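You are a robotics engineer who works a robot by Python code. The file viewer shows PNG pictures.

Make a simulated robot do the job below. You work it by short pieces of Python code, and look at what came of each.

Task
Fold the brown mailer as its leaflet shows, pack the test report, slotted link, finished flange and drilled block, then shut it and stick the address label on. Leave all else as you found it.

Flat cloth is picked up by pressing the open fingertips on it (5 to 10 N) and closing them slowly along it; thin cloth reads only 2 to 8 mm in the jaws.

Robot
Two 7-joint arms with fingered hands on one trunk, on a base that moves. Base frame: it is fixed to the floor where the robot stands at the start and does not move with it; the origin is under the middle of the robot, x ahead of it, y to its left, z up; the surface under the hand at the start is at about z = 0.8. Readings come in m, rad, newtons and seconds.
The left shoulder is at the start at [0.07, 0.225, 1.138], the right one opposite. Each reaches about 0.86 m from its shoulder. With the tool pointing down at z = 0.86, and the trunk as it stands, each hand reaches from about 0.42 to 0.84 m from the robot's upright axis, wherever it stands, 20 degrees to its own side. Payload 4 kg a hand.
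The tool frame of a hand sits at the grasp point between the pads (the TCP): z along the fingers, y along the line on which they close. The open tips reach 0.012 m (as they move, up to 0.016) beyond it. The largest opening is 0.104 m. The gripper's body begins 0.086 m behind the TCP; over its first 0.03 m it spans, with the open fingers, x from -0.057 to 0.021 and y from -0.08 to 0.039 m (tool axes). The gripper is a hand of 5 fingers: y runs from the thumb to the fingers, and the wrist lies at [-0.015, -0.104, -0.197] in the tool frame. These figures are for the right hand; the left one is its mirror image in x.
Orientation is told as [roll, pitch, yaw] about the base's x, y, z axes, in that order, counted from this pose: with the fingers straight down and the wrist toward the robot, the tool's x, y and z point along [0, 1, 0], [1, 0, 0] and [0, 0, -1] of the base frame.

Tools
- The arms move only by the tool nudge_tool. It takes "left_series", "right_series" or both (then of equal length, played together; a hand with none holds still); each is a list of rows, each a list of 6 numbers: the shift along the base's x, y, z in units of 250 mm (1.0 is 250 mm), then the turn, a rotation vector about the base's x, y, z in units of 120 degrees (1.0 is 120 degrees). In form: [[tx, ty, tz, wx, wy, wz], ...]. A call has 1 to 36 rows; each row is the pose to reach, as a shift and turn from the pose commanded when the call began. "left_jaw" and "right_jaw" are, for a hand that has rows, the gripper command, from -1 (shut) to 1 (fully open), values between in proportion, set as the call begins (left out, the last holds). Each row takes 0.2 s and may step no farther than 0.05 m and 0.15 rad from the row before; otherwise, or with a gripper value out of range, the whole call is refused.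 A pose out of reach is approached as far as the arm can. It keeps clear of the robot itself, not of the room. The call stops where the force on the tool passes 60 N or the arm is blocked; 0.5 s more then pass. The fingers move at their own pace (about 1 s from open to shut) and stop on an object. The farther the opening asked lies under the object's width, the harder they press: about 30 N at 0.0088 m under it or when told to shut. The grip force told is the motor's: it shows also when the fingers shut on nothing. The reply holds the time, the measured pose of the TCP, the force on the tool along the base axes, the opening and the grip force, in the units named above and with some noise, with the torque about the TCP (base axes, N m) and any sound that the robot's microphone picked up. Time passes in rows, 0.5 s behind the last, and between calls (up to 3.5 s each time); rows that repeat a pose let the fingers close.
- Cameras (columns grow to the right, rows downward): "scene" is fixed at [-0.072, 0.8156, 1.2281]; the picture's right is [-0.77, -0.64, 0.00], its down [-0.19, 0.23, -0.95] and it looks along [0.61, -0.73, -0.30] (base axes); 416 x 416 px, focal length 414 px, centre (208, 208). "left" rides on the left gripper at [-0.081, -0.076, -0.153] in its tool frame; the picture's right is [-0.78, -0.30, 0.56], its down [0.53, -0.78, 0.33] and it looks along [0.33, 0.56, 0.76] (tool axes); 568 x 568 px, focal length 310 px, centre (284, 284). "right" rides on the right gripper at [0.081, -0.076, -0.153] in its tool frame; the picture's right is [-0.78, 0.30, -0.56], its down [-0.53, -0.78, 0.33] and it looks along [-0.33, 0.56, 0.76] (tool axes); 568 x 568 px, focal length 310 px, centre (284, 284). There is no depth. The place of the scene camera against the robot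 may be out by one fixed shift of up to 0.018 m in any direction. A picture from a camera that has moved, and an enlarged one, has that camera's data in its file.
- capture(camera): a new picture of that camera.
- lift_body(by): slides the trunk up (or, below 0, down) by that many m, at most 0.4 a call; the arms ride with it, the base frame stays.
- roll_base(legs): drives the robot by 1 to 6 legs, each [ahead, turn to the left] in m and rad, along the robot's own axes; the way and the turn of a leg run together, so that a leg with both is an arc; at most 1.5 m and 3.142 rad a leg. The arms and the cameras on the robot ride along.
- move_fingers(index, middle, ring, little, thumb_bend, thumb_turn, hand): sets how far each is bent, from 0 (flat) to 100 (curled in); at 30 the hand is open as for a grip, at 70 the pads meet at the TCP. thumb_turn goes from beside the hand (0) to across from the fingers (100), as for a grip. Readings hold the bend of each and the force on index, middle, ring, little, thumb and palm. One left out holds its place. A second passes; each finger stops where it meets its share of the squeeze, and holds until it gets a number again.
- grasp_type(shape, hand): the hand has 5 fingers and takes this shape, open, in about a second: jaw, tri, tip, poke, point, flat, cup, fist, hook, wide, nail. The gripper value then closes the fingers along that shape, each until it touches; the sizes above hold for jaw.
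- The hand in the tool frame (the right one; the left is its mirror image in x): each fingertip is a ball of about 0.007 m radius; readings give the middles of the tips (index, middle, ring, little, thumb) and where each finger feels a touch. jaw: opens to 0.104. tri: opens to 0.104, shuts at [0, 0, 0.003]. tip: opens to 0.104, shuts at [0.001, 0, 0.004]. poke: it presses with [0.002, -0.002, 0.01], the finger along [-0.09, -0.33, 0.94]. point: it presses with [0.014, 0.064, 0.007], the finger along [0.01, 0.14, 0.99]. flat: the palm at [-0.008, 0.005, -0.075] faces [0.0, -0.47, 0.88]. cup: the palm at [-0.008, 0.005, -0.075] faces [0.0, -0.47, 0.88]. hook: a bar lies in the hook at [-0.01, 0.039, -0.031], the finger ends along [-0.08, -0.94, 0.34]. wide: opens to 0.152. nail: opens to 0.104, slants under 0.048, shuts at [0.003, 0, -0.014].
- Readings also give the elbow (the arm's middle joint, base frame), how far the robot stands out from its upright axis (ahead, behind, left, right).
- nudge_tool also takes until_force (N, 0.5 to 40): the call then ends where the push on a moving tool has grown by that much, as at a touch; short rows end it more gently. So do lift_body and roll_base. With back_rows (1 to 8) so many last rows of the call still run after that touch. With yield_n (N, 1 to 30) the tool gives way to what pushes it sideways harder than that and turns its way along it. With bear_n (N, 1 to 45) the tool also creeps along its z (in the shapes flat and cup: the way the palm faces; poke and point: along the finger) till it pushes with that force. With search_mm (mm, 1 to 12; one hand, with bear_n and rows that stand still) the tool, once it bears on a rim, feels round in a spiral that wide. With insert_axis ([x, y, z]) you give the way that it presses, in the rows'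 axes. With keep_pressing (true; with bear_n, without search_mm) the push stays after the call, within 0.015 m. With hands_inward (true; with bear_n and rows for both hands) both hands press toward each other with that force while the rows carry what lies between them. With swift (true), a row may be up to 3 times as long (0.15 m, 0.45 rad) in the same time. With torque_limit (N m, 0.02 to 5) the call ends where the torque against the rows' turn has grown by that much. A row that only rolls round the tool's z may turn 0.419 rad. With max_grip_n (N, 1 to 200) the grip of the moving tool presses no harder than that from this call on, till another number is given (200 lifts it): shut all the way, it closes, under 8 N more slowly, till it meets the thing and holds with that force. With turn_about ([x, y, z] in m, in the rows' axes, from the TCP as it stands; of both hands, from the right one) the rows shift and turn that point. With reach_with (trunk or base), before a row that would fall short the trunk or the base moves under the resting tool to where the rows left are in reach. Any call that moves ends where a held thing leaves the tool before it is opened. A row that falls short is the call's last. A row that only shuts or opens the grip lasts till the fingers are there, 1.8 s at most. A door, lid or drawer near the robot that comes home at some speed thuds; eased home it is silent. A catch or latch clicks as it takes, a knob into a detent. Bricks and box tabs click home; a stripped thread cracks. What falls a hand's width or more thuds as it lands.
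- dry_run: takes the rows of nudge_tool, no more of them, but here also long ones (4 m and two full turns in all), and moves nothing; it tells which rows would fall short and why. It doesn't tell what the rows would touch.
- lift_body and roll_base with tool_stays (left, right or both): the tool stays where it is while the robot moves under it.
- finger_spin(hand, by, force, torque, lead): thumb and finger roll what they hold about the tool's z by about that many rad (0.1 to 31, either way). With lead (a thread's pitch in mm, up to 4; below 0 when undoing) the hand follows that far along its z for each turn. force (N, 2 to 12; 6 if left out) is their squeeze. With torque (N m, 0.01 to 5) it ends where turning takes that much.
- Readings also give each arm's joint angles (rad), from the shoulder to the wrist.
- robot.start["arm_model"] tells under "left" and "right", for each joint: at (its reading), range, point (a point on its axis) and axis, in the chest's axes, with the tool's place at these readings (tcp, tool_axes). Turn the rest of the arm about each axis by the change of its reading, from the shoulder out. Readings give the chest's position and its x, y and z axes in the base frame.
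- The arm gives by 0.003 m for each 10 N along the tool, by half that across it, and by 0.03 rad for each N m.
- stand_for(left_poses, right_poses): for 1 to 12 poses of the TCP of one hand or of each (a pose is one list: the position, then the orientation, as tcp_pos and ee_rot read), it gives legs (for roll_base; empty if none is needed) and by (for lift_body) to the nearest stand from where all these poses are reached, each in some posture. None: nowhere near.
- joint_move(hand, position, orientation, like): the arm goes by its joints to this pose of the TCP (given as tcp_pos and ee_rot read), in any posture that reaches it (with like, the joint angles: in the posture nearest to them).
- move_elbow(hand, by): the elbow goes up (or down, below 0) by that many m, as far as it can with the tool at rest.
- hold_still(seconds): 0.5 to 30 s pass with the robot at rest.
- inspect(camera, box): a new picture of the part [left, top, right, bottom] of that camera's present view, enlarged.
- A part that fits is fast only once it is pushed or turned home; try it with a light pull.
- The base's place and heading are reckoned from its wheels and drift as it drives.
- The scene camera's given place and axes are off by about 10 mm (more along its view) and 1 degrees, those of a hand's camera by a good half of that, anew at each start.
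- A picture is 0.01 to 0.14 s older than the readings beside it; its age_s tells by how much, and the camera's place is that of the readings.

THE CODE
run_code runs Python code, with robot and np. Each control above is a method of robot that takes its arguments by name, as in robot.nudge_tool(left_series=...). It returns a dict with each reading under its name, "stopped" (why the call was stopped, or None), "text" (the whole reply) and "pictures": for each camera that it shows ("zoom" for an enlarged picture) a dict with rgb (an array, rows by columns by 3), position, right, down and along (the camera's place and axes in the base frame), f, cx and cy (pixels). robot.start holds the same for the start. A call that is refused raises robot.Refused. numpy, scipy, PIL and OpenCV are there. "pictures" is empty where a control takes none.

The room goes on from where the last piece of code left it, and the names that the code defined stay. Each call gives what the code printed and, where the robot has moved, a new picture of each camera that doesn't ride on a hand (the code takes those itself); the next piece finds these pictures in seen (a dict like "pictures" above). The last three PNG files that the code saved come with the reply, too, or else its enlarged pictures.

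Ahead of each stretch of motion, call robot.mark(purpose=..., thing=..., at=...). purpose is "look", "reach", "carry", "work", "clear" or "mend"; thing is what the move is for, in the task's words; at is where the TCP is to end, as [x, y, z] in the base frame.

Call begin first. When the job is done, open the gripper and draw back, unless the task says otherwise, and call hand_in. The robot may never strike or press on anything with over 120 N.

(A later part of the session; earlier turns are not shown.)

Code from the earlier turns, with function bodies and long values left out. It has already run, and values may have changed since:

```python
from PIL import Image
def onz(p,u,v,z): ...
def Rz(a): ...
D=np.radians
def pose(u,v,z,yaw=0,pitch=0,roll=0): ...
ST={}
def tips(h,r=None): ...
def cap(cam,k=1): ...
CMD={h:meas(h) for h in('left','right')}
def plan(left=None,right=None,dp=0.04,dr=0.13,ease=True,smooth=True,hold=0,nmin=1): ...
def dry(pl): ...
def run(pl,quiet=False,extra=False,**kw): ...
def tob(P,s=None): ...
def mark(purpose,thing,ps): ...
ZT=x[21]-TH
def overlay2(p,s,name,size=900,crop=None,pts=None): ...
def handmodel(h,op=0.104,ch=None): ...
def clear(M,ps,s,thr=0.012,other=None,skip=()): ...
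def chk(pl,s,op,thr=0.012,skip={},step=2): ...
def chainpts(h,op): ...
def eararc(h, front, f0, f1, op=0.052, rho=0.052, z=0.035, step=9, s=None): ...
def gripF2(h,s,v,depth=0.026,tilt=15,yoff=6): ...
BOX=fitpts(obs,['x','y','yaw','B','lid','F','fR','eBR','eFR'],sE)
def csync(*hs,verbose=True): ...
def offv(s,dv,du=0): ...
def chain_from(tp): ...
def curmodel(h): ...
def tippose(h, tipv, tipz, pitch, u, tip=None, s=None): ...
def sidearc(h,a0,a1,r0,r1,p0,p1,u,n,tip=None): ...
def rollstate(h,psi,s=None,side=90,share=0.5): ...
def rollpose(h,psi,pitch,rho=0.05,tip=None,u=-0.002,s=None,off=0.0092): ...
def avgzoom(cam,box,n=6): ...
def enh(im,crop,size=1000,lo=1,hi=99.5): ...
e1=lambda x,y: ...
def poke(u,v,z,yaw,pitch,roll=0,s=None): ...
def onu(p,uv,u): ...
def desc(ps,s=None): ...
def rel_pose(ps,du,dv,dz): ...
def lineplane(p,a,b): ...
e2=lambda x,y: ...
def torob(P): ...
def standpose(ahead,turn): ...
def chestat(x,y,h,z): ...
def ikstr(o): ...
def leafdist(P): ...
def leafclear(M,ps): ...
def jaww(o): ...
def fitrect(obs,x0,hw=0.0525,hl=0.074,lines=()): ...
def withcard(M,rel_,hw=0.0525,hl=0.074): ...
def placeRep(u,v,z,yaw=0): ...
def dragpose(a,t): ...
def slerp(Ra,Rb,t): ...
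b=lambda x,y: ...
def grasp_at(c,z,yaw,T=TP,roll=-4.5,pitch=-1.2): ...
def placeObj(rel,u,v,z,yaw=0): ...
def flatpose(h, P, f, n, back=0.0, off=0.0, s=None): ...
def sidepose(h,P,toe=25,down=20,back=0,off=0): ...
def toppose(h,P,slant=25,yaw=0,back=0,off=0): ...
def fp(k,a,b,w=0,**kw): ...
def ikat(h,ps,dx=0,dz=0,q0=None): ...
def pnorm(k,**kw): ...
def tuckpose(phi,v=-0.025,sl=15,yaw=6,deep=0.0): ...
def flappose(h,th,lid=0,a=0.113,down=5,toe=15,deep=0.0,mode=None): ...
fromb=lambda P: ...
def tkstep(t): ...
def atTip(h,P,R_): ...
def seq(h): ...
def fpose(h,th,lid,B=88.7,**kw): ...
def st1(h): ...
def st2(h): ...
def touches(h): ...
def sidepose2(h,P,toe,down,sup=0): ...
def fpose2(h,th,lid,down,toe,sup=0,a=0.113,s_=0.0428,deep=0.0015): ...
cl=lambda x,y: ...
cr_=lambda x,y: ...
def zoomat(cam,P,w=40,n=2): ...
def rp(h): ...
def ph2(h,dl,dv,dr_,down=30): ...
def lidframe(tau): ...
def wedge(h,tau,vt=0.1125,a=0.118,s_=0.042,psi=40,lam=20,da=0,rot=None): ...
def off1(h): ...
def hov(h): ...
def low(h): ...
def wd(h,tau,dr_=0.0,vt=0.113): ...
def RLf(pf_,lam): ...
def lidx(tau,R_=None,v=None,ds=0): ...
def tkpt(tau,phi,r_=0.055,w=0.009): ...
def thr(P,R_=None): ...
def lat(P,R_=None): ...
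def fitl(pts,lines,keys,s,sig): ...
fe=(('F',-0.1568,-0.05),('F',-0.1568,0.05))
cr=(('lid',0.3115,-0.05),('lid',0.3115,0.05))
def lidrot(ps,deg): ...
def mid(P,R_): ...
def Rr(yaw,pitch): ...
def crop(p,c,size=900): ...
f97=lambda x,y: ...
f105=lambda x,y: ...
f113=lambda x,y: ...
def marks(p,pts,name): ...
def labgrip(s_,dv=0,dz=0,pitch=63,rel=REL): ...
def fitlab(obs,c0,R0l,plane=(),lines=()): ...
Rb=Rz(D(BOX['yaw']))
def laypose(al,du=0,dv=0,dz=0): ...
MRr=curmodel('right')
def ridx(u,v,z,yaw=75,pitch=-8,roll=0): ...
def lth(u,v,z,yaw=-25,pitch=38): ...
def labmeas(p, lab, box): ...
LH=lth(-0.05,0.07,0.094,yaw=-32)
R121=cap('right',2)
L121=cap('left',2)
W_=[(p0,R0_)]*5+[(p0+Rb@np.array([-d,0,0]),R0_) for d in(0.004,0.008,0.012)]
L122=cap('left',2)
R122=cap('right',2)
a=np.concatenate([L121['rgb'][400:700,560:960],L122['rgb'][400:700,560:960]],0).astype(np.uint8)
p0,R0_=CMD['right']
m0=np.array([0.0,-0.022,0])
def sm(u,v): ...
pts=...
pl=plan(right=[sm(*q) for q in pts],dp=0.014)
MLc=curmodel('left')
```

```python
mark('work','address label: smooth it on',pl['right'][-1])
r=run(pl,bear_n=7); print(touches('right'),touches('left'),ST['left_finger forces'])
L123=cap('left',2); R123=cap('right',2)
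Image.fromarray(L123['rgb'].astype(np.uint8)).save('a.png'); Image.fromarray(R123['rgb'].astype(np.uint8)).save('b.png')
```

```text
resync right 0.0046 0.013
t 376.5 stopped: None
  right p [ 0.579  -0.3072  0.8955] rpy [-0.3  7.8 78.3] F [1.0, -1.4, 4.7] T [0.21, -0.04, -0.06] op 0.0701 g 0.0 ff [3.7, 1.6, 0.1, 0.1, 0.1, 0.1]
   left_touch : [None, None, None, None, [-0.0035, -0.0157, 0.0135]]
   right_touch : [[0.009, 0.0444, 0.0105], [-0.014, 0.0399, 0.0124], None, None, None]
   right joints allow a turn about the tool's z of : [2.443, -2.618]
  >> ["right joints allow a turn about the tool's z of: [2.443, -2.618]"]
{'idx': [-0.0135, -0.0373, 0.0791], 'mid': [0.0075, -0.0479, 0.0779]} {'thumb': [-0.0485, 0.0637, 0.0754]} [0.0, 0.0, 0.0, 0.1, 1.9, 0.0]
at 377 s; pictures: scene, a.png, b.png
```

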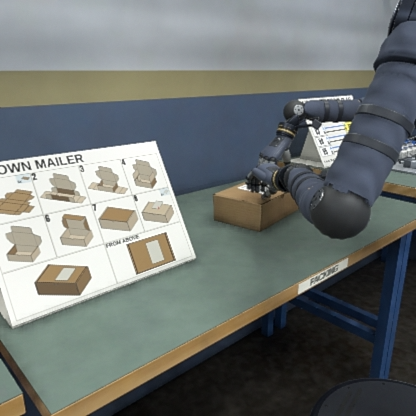

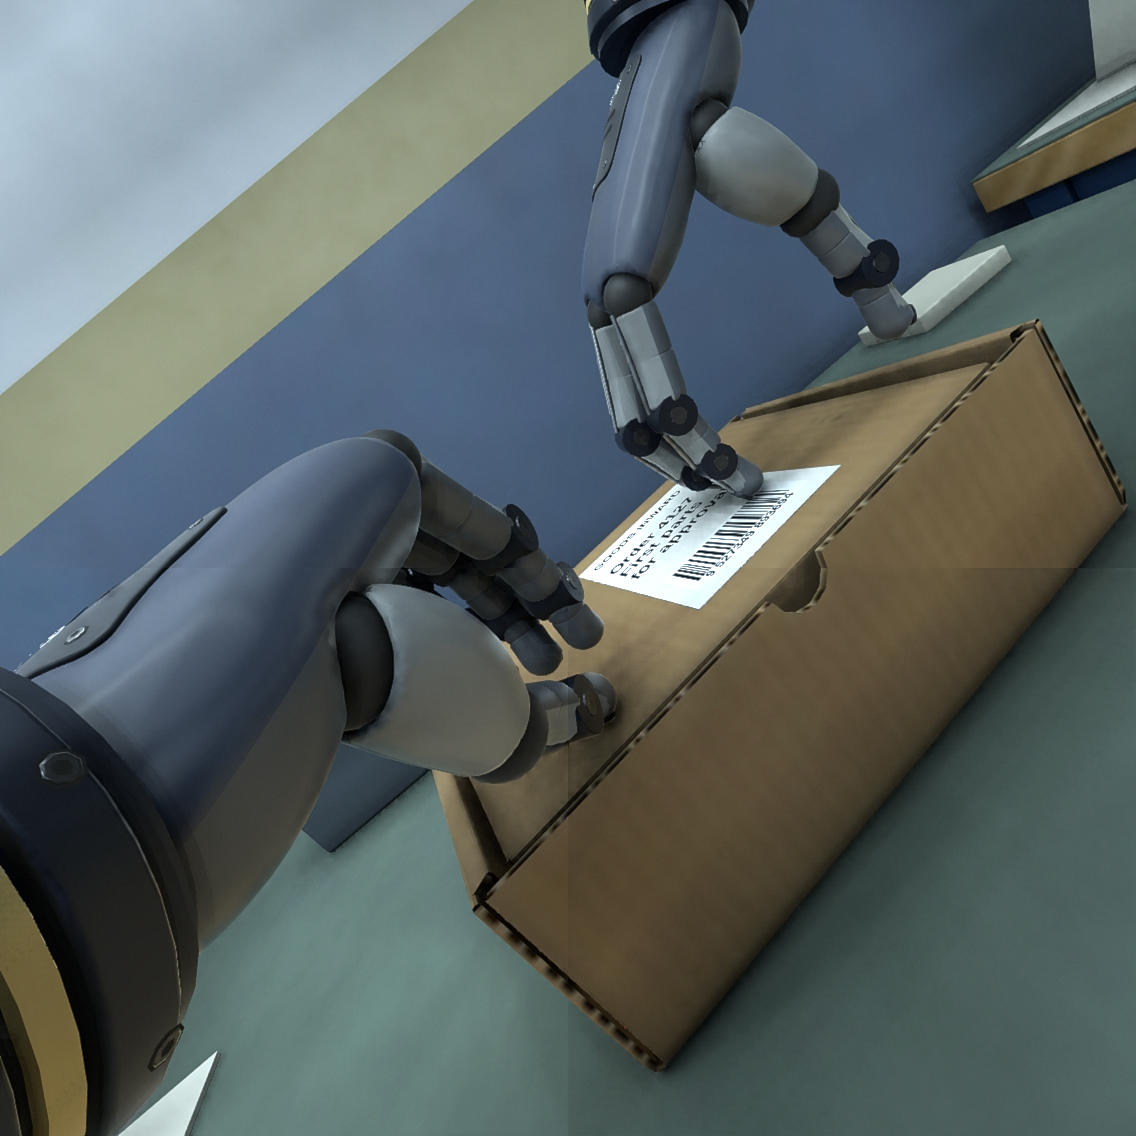

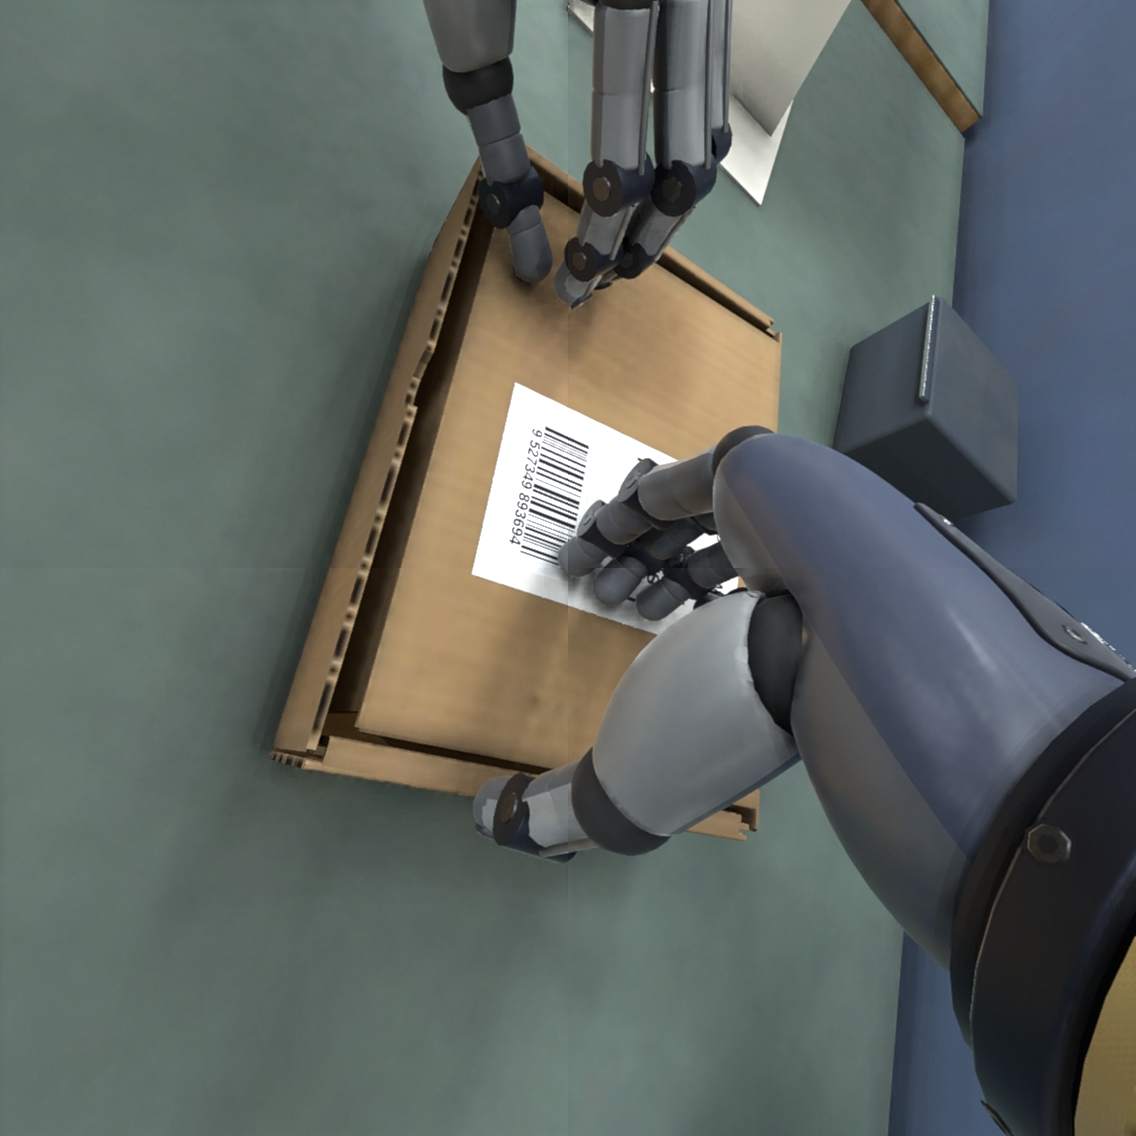

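```python
s=dict(BOX); s.update(B=85,lid=96,z=0.802)
s=fitl([(R123,('sR',0.0801,-0.2013),(746,839)),(R123,('sR',-0.0801,-0.2013),(303,767)),(R123,('sR',-0.0801,-0.122),(272,755)),(R123,('sL',0.0801,0.2013),(774,322)),(R123,('lid',0.3115,-0.1127),(356,725)),(R123,('lid',0.157,-0.1127),(759,812)),(R123,('lid',0.157,0.1127),(781,341)),
 (L123,('F',-0.1568,-0.1204),(1033,325)),(L123,('F',-0.1568,0.1204),(482,906)),(L123,('F',-0.0788,0.1204),(664,1068)),(L123,('F',-0.0788,-0.1204),(1124,503))],[(R123,cr,(410,527)),(R123,fe,(362,575)),(R123,cr,(470,320)),(R123,fe,(445,295))],['x','y','yaw','lid','z','F','B'],s,dict(x=.006,y=.006,yaw=2,lid=6,z=0.001,F=2,B=6))
overlay2(R123,s,'a.png',1100); S_123=s
z=avgzoom('scene',[200,165,280,245],6); enh(z['rgb'],(0,0,z['rgb'].shape[1],z['rgb'].shape[0]),1000).save('c.png')
print([tob(onz(R123,*uv,ZT+z_),s).round(4).tolist() for uv,z_ in(((516,382),0.080),((472,574),0.080),((356,725),0.0785))])
```

```text
{'x': 0.5935, 'y': -0.2229, 'yaw': 3.9, 'lid': 96.0, 'z': 0.8037, 'F': 89.5, 'B': 85.0} res mm [ 1.1 -0.6  1.1 -0.3 -0.6  0.6  0.6  0.2 -0.   3.3 -0.8  0.2 -0.9  1.2  0.6 -0.3 -0.7  0.4 -0.2  1.5  0.7  2.2 -0.7 -0.6  0.5 -0.2]
[[-0.0468, 0.0183, 0.08], [-0.0471, -0.0572, 0.08], [-0.0698, -0.1096, 0.0785]]
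at 377 s; pictures: a.png, c.png
```

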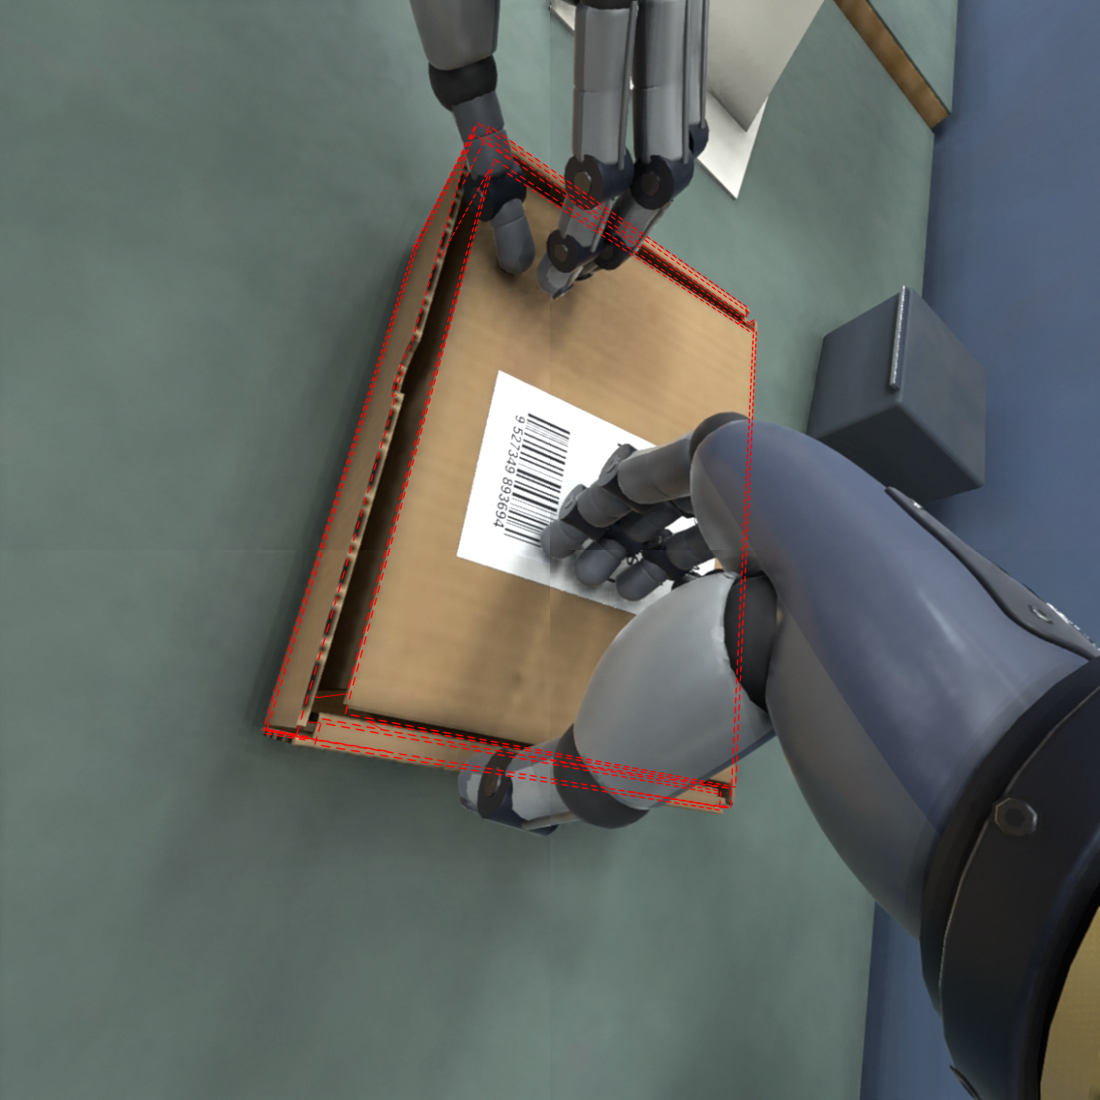

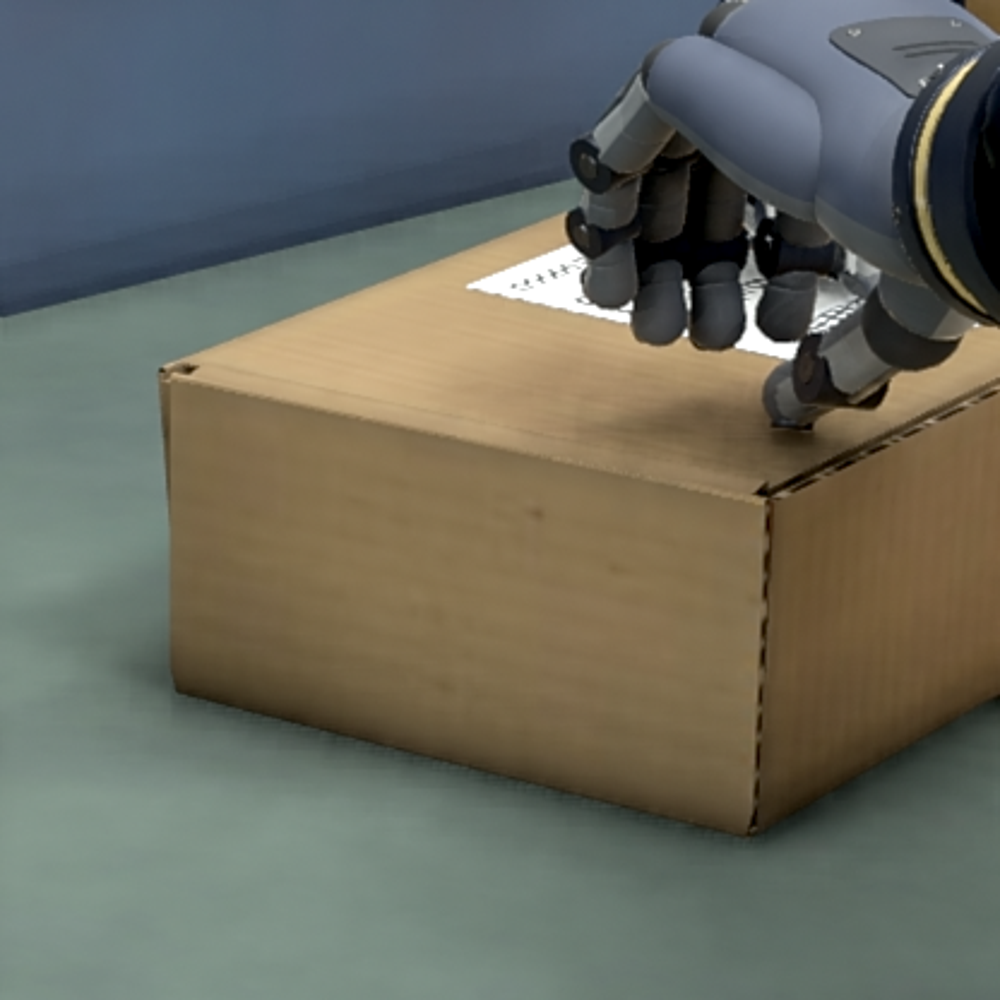

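```python
BOX.update(x=0.5932,y=-0.2235,yaw=3.8,F=89.5,B=85,lid=95.6); Rb=Rz(D(BOX['yaw'])); O=np.array([BOX['x'],BOX['y'],ZT])
IXR=np.array([0.006,0.059,0.003]); THL=np.array([0,-0.025,0.003])
pR,RRc=CMD['right']; pL,RLc=CMD['left']
RB=ridx(0.100,0.015,0.068,yaw=40,pitch=-17); LB=lth(-0.0915,0.032,0.060,yaw=-20,pitch=40)
WR_=[(pR+np.array([0.006,-0.003,0.018]),slerp(RRc,RB[1],0.1)),ridx(0.06,0.005,0.112,yaw=52,pitch=-14),ridx(0.102,0.015,0.096,yaw=40,pitch=-17),RB]
WL_=[(pL+np.array([-0.006,0,0.02]),RLc),lth(-0.092,0.045,0.096,yaw=-24,pitch=39),lth(-0.098,0.034,0.072,yaw=-20,pitch=40),LB]
pl=plan(left=WL_,right=WR_,dp=0.02)
chk(pl,BOX,{'left':0.034,'right':0.104},0.006,step=1); dry(pl)
print(clear(handmodel('right',0.104),ridx(0.083,0.015,0.068,yaw=40,pitch=-17),BOX,0.012,(handmodel('left',0.034),LB)))
```

```text
left 0 F:thumb2 1, lid:thumbtip -4, tk:thumbtip -1
   left 9 F:thumbtip 4, lid:midtip 5
left 10 rows ('margin 0.42 err 0.0000 step 0.15', array([ 0.38,  0.64, -1.21,  1.91,  2.44,  0.59, -1.75]), array([ 0.19,  0.42, -1.19,  1.84,  2.17,  0.84, -1.72]))
   right 0 lid:midtip 6
   right 8 B:idx2 6, lid:idx2 6
   right 9 B:idx2 4, lid:idx2 4
right 10 rows ('margin 0.79 err 0.0000 step 0.14', array([ 0.8 ,  0.71, -1.05,  1.65,  1.25, -1.13, -0.53]), array([ 1.02,  0.4 , -1.27,  1.29,  1.02, -1.15,  0.16]))
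every row is in reach
left fingertips at the last pose, as now bent (base frame): [[0.526, -0.212, 0.883], [0.531, -0.195, 0.883], [0.533, -0.179, 0.886], [0.532, -0.162, 0.898], [0.51, -0.202, 0.869]]
right fingertips at the last pose, as now bent (base frame): [[0.68, -0.214, 0.869], [0.69, -0.227, 0.87], [0.705, -0.237, 0.872], [0.718, -0.243, 0.885], [0.626, -0.274, 0.896]]
B:idxtip -6, lid:idx2 -8
at 377 s; pictures: scene
```

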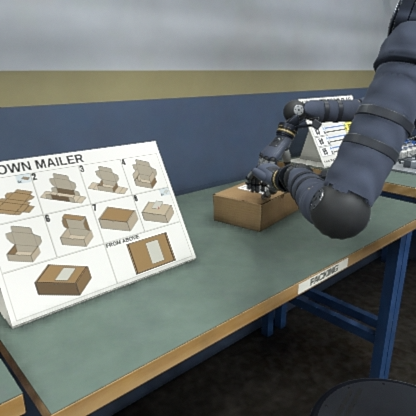

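```python
IXR=np.array([0.0055,0.0424,0.0041]); MLc=handmodel('left',0.008); MIDL=np.array([0.002,0.011,0.004])
def lmid(u,v,z,yaw,pitch):
    R_=Rb@pose(0,0,0,yaw,pitch)[1]; return fromb([u,v,z])-R_@MIDL,R_
RB=ridx(0.100,0.02,0.070,yaw=40,pitch=-21); LB=lmid(-0.092,0.036,0.066,-8,52)
WR_=[(pR+np.array([0.004,0.0,0.018]),slerp(RRc,RB[1],0.1)),ridx(0.06,0.005,0.112,yaw=52,pitch=-16),ridx(0.102,0.02,0.096,yaw=40,pitch=-21),RB]
WL_=[(pL+np.array([-0.006,0,0.018]),RLc),lmid(-0.085,0.05,0.115,-18,45),lmid(-0.102,0.038,0.085,-10,51),LB]
pl=plan(left=WL_,right=WR_,dp=0.02)
chk(pl,BOX,{'left':MLc,'right':MRr},0.007,step=1); dry(pl)
print(clear(MLc,LB,BOX,0.03))
s2=dict(BOX); s2.update(B=90,lid=90.5); print(clear(MRr,ridx(0.0875,0.02,0.070,yaw=40,pitch=-21),s2,0.02,(MLc,LB)))
```

```text
left 0 lid:thumbtip 6
   left 8 F:mid2 5
   left 9 F:mid2 1
left 10 rows ('margin 0.42 err 0.0000 step 0.18', array([ 0.38,  0.64, -1.22,  1.92,  2.45,  0.6 , -1.76]), array([-0.06,  0.26, -1.06,  1.65,  1.53,  0.93, -1.36]))
right 10 rows ('margin 0.69 err 0.0000 step 0.15', array([ 0.81,  0.7 , -1.06,  1.66,  1.25, -1.14, -0.51]), array([ 1.08,  0.29, -1.31,  1.12,  1.07, -1.19,  0.11]))
every row is in reach
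left fingertips at the last pose, as now bent (base frame): [[0.499, -0.202, 0.867], [0.501, -0.185, 0.867], [0.499, -0.169, 0.869], [0.492, -0.152, 0.879], [0.485, -0.196, 0.849]]
right fingertips at the last pose, as now bent (base frame): [[0.691, -0.198, 0.867], [0.701, -0.21, 0.868], [0.716, -0.22, 0.87], [0.73, -0.226, 0.882], [0.638, -0.256, 0.899]]
F:mid2 1, lid:mid2 12, tk:mid2 12
B:idxtip 1, lid:idx2 4
at 377 s; pictures: scene
```

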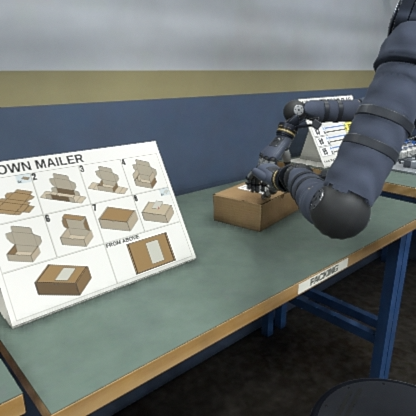

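```python
LB=lmid(-0.096,0.036,0.066,-8,52); WL_[-1]=LB; WL_[-2]=lmid(-0.104,0.038,0.087,-10,51)
pl=plan(left=WL_,right=WR_,dp=0.02)
mark('mend','mailer: square the back wall',RB)
r=run(pl); print(touches('right'),touches('left'))
L124=cap('left',2); R124=cap('right',2)
Image.fromarray(L124['rgb'].astype(np.uint8)).save('a.png'); Image.fromarray(R124['rgb'].astype(np.uint8)).save('b.png')
z=avgzoom('scene',[195,150,295,250],4); enh(z['rgb'],(0,0,z['rgb'].shape[1],z['rgb'].shape[0]),1000).save('c.png')
```

```text
err left [1.1 0.2 0.2] 0.2
  err right [ 0.4 -0.4 -3.2] 0.4
t 379.0 stopped: None
  left p [ 0.4861 -0.195   0.8599] rpy [ -0.1 -51.9  -4.1] F [-0.2, 0.2, 0.6] T [-0.04, 0.0, -0.02] op 0.0074 g 0.1 ff [0.0, 0.1, 0.1, 0.0, 0.1, 0.0]
  right p [ 0.6684 -0.2277  0.8857] rpy [ 0.2 21.4 44. ] F [0.3, 0.1, -0.3] T [-0.01, 0.0, 0.04] op 0.071 g 0.1 ff [0.0, 0.0, 0.1, 0.0, 0.0, 0.0]
   left joints allow a turn about the tool's z of : [0.698, -0.698]
   right joints allow a turn about the tool's z of : [1.745, -0.698]
  >> ["left joints allow a turn about the tool's z of: [0.698, -0.698]", "right joints allow a turn about the tool's z of: [1.745, -0.698]"]
{} {}
at 379 s; pictures: scene, a.png, b.png, c.png
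```

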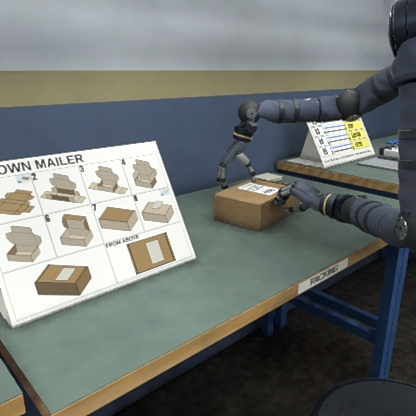

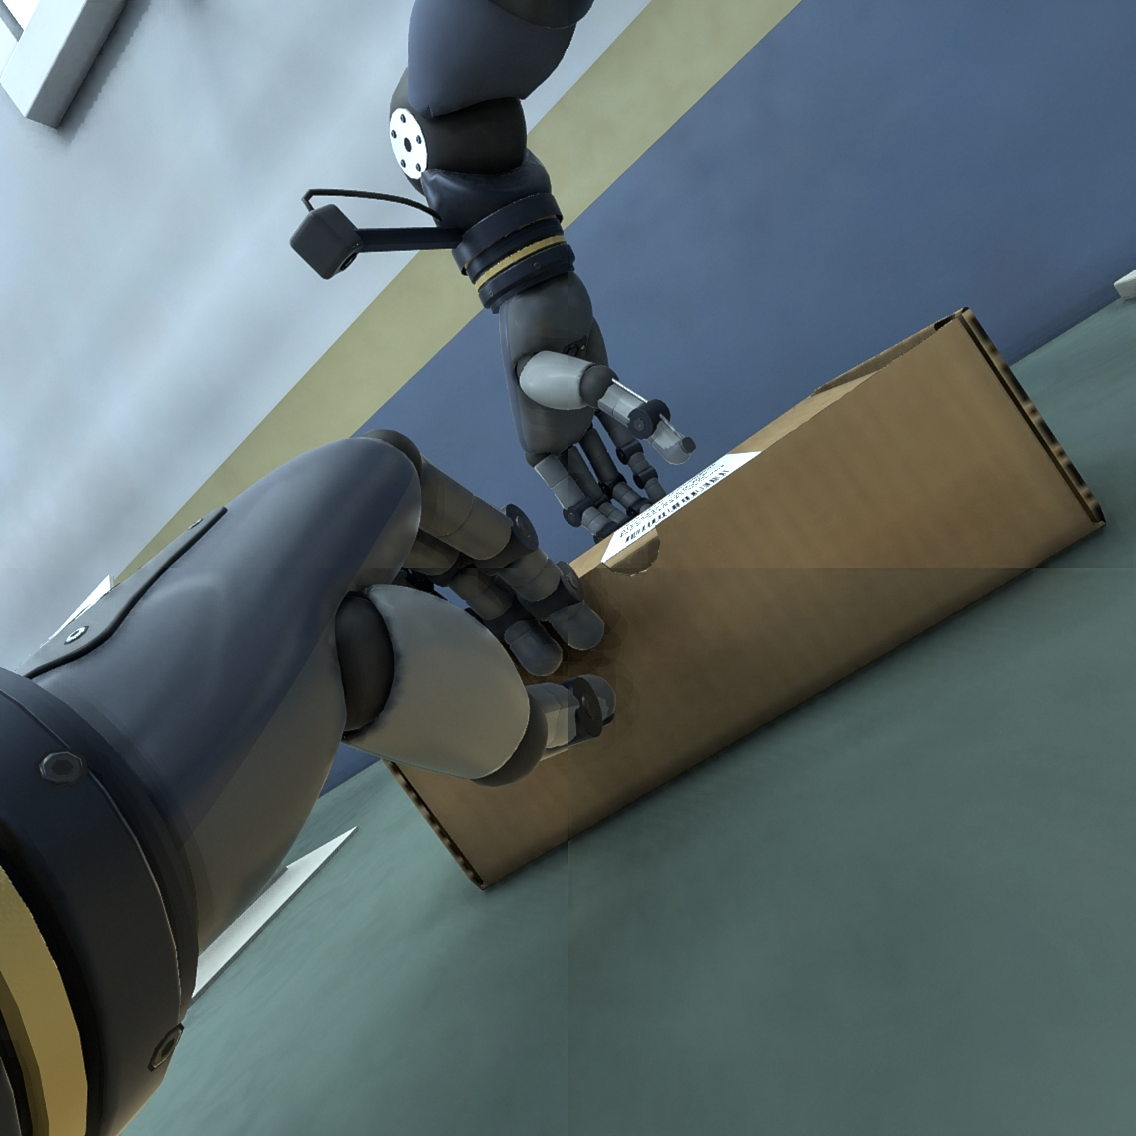

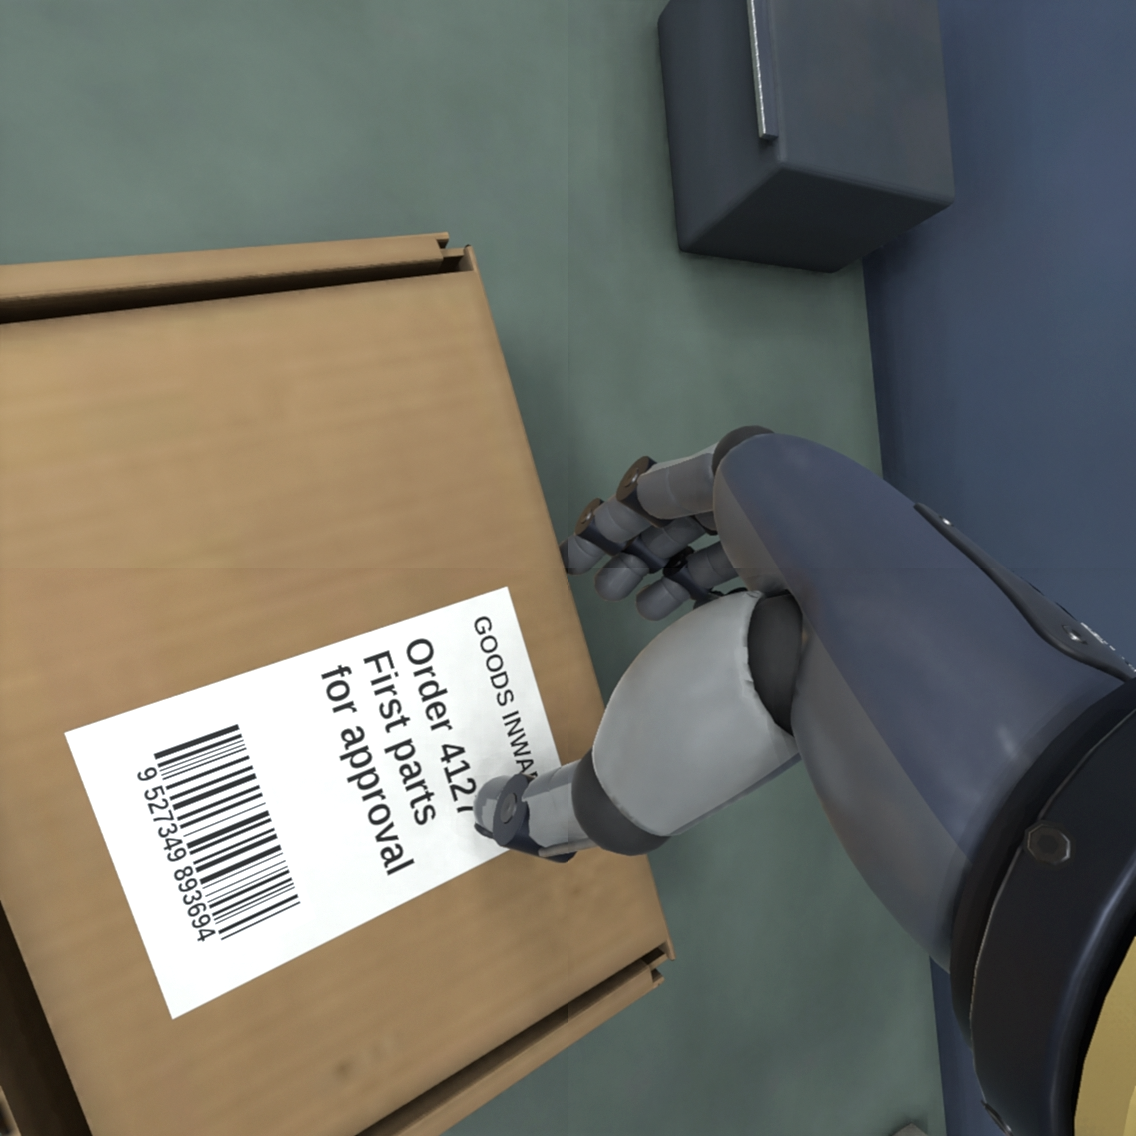

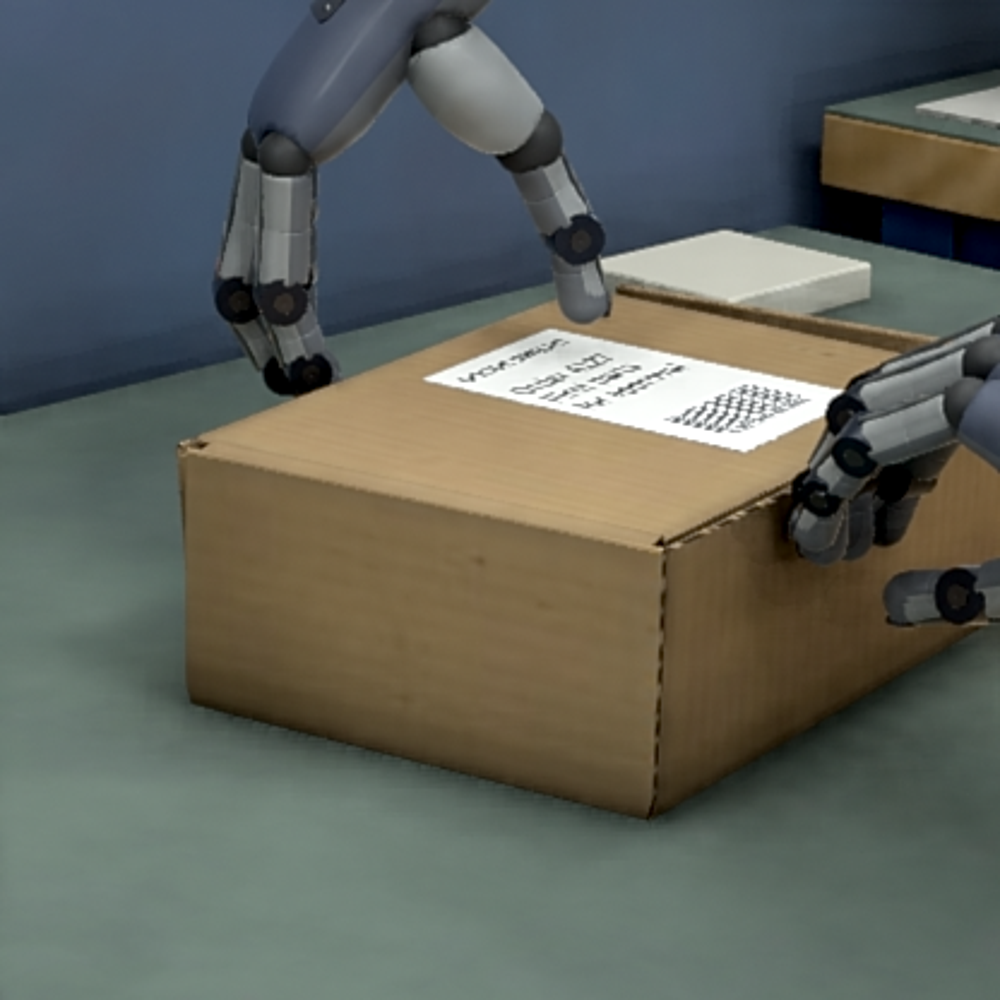

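```python
pR,RRc=CMD['right']; pL,RLc=CMD['left']; ux=Rb[:,0]
pl={'right':[(pR-ux*d+np.array([0,0,0.002]),RRc) for d in(0.004,0.008,0.011,0.014,0.016,0.018,0.019)],'left':[(pL+ux*d,RLc) for d in(0.002,0.004,0.005,0.005,0.005,0.005,0.005)]}
mark('mend','mailer: square the back wall',pl['right'][-1])
r=run(pl,until_force=8); print(touches('right'),touches('left'))
L125=cap('left',2); R125=cap('right',2)
Image.fromarray(L125['rgb'].astype(np.uint8)).save('a.png'); Image.fromarray(R125['rgb'].astype(np.uint8)).save('b.png')
z=avgzoom('scene',[195,150,295,250],4); enh(z['rgb'],(0,0,z['rgb'].shape[1],z['rgb'].shape[0]),1000).save('c.png')
```

```text
err right [ 2.  -1.  -2.3] 0.1
  err left [ 0.2 -0.5 -0.2] 0.2
t 380.9 stopped: None
  right p [ 0.651  -0.2295  0.8886] rpy [ 0.1 21.1 43.7] F [5.5, 1.7, -1.0] T [0.0, -0.11, -0.17] op 0.0708 g 0.1 ff [4.8, 0.1, 0.1, 0.0, 0.0, 0.0]
  left p [ 0.4902 -0.1954  0.8595] rpy [  0.  -51.9  -4.1] F [-2.5, -0.2, 0.8] T [0.04, -0.05, 0.03] op 0.0073 g 0.2 ff [0.1, 2.3, 0.1, 0.1, 0.0, 0.0]
   left_touch : [None, [0.0115, 0.026, 0.0018], None, None, None]
   right_touch : [[0.0088, 0.0398, 0.0051], None, None, None, None]
   left joints allow a turn about the tool's z of : [1.571, -0.698]
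   right joints allow a turn about the tool's z of : [1.745, -0.873]
  >> ["left joints allow a turn about the tool's z of: [1.571, -0.698]", "right joints allow a turn about the tool's z of: [1.745, -0.873]"]
{'idx': [0.0787, 0.0196, 0.0696]} {'mid': [-0.082, 0.0438, 0.0789]}
at 381 s; pictures: scene, a.png, b.png, c.png
```

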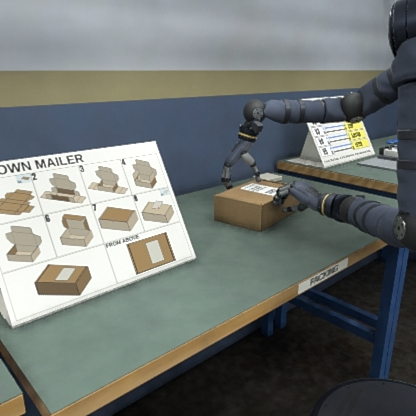

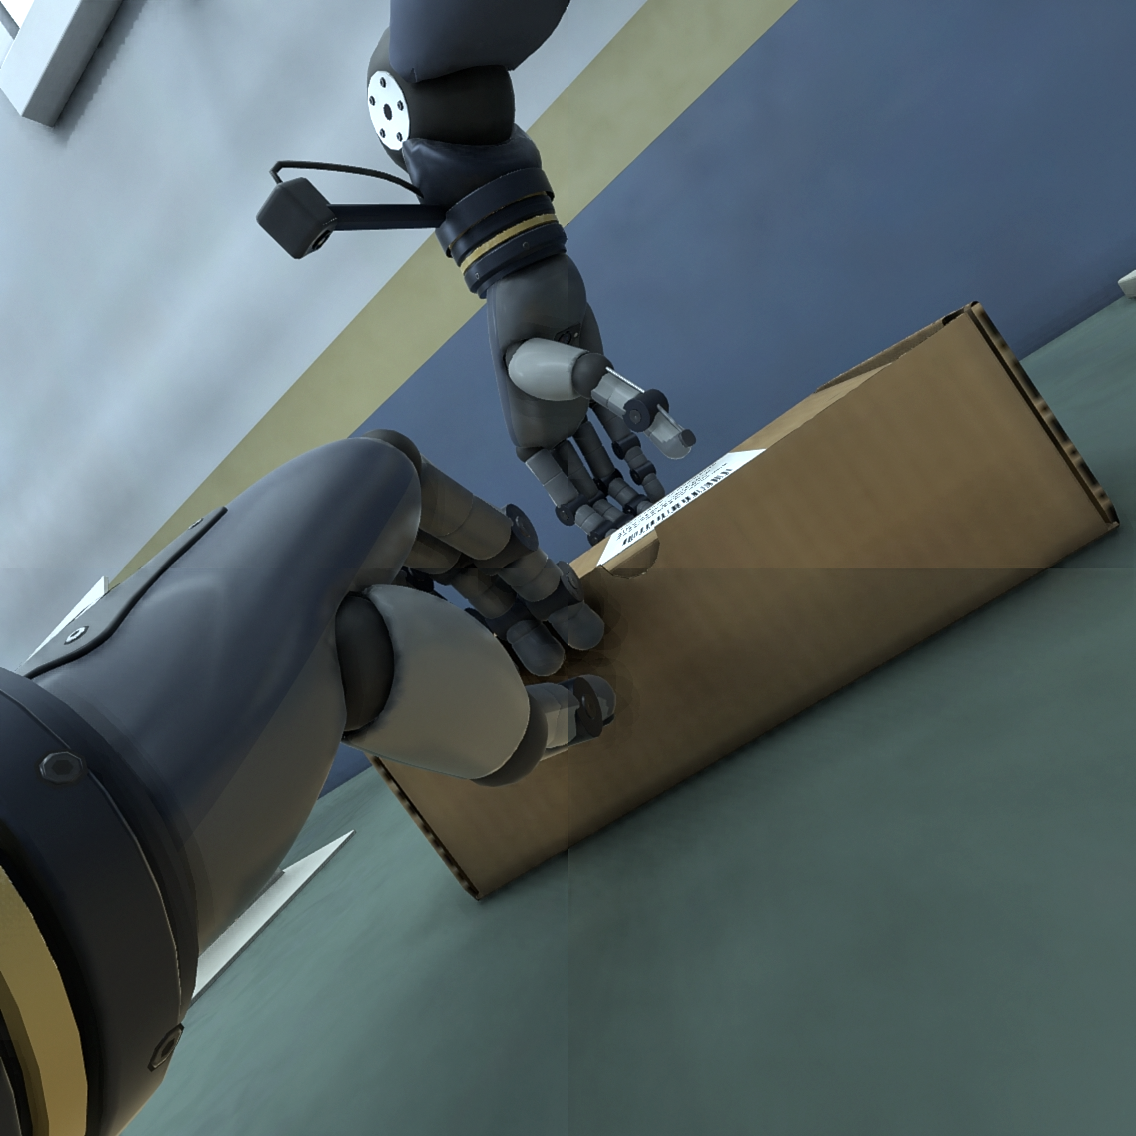

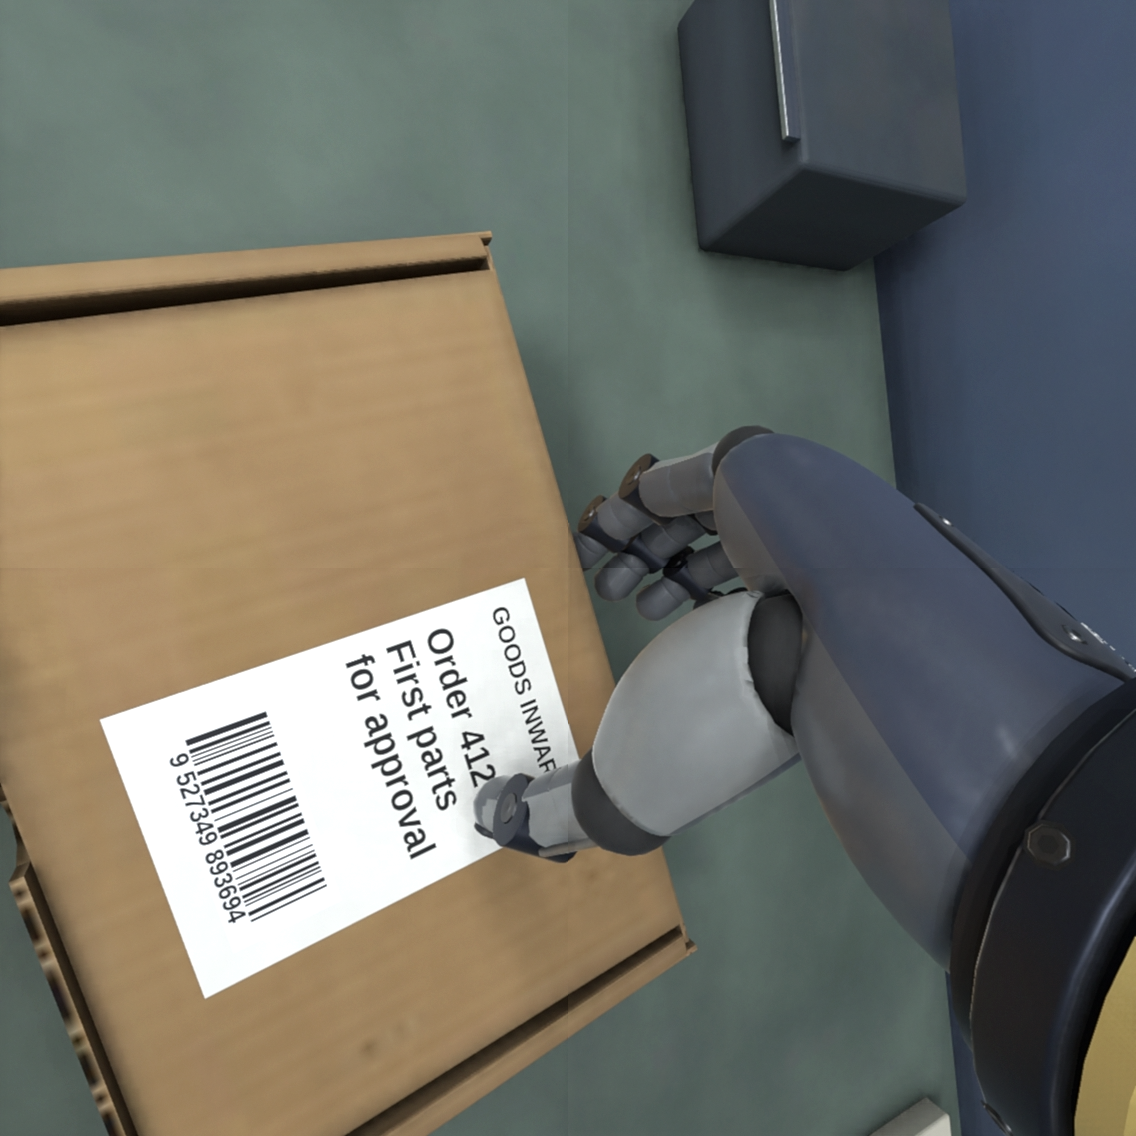

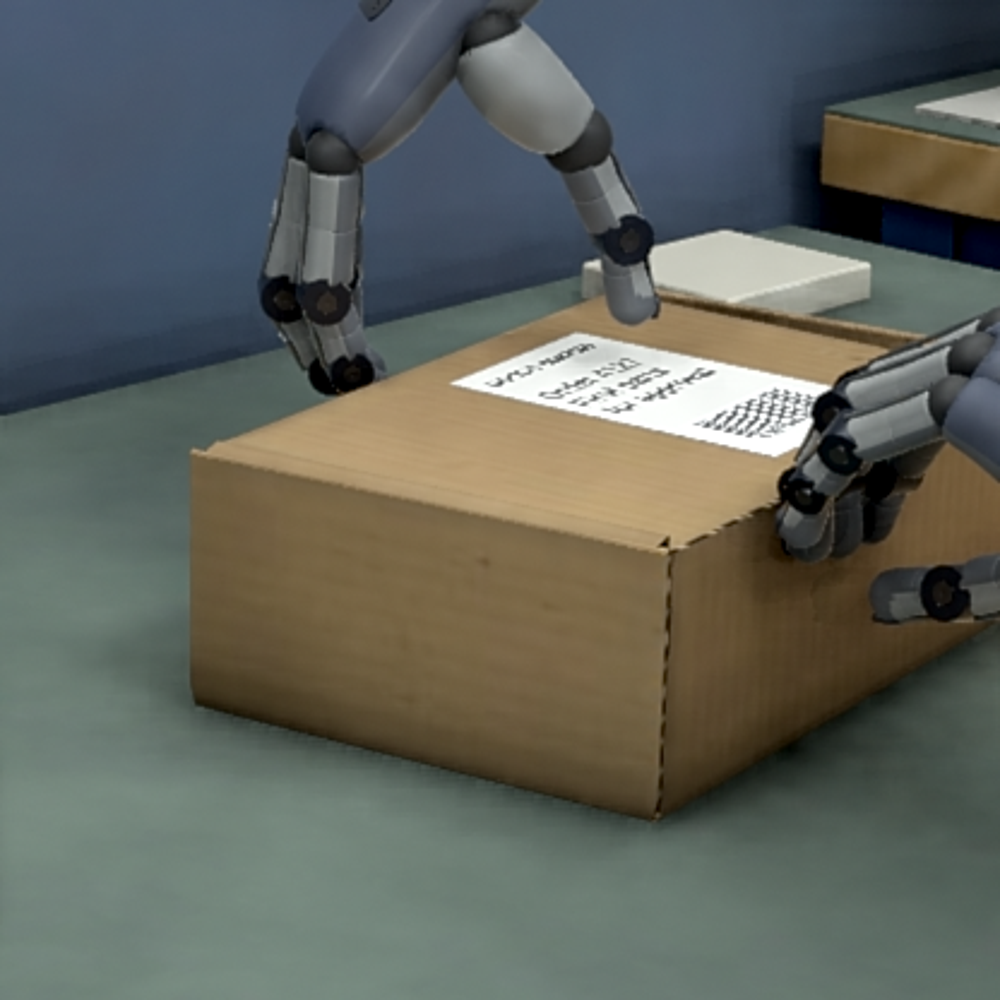

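```python
pR,RRc=CMD['right']; pL,RLc=CMD['left']
RF=pose(0.52,-0.40,1.02,25,8); LF=pose(0.44,-0.06,1.00,-12,28)
R1_=(pR+ux*0.016+np.array([0,-0.012,0.05]),slerp(RRc,RF[1],0.15)); L1_=(pL-ux*0.03+np.array([0,0.02,0.045]),slerp(RLc,LF[1],0.25))
pl=plan(right=[(pR+ux*0.012+np.array([0,0,0.002]),RRc),(pR+ux*0.018+np.array([0,-0.003,0.022]),RRc),R1_],left=[(pL-ux*0.012,RLc),(pL-ux*0.024+np.array([0,0.005,0.018]),RLc),L1_],dp=0.015)
s2=dict(BOX); s2.update(x=0.592,B=91,lid=90)
chk(pl,s2,{'left':MLc,'right':MRr},0.006,step=1)
_c=dict(CMD); CMD['left'],CMD['right']=L1_,R1_
pl2=plan(right=[(np.array([0.61,-0.31,1.0]),slerp(R1_[1],RF[1],0.5)),RF],left=[LF],dp=0.035)
chk(pl2,s2,{'left':0.104,'right':0.104},0.012,step=1); print(min((leafclear(handmodel('left',0.104),ps) for ps in pl2['left']),key=lambda a:a[1]))
CMD.update(_c); dry({h:pl[h]+pl2[h] for h in pl})
```

```text
left 6 rows ('margin 0.55 err 0.0000 step 0.13', array([-0.19,  0.19, -0.92,  1.65,  1.38,  0.8 , -1.33]), array([-0.23,  0.3 , -0.93,  1.96,  1.74,  0.79, -1.71]))
   right 0 B:idxtip 3, lid:idxtip 5
right 6 rows ('margin 0.69 err 0.0000 step 0.07', array([ 0.99,  0.29, -1.16,  1.2 ,  0.95, -1.28,  0.11]), array([ 1.12,  0.41, -1.27,  1.35,  1.05, -1.23,  0.25]))
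left 9 rows ('margin 0.00 err 0.0194 step 0.18', array([-0.33,  0.26, -0.81,  2.01,  1.77,  0.67, -1.81]), array([ 0.39,  0.99, -1.26,  2.51,  2.71,  1.21, -1.84]))
right 9 rows ('margin 0.13 err 0.0000 step 0.17', array([ 1.02,  0.44, -1.11,  1.44,  0.94, -1.31,  0.24]), array([ 0.71,  1.32, -1.04,  2.39,  0.63, -0.92,  0.88]))
('littip', np.float64(0.216))
left hand would fall short: row 14, 15, 16 (row 14: joint 4 at its end (1 is at the shoulder); short by 0.008 m and 0.017 rad; the last pose is in reach with the trunk moved by 0.05 m; with reach_with the robot looks for a place from which the rows are in reach)
left fingertips at the last pose, as now bent (base frame): [[0.451, -0.069, 1.003], [0.453, -0.053, 1.002], [0.456, -0.036, 1.006], [0.456, -0.02, 1.018], [0.432, -0.059, 0.993]]
right fingertips at the last pose, as now bent (base frame): [[0.556, -0.376, 1.019], [0.564, -0.392, 1.019], [0.571, -0.407, 1.022], [0.576, -0.42, 1.036], [0.482, -0.418, 1.009]]
at 381 s; pictures: scene
```

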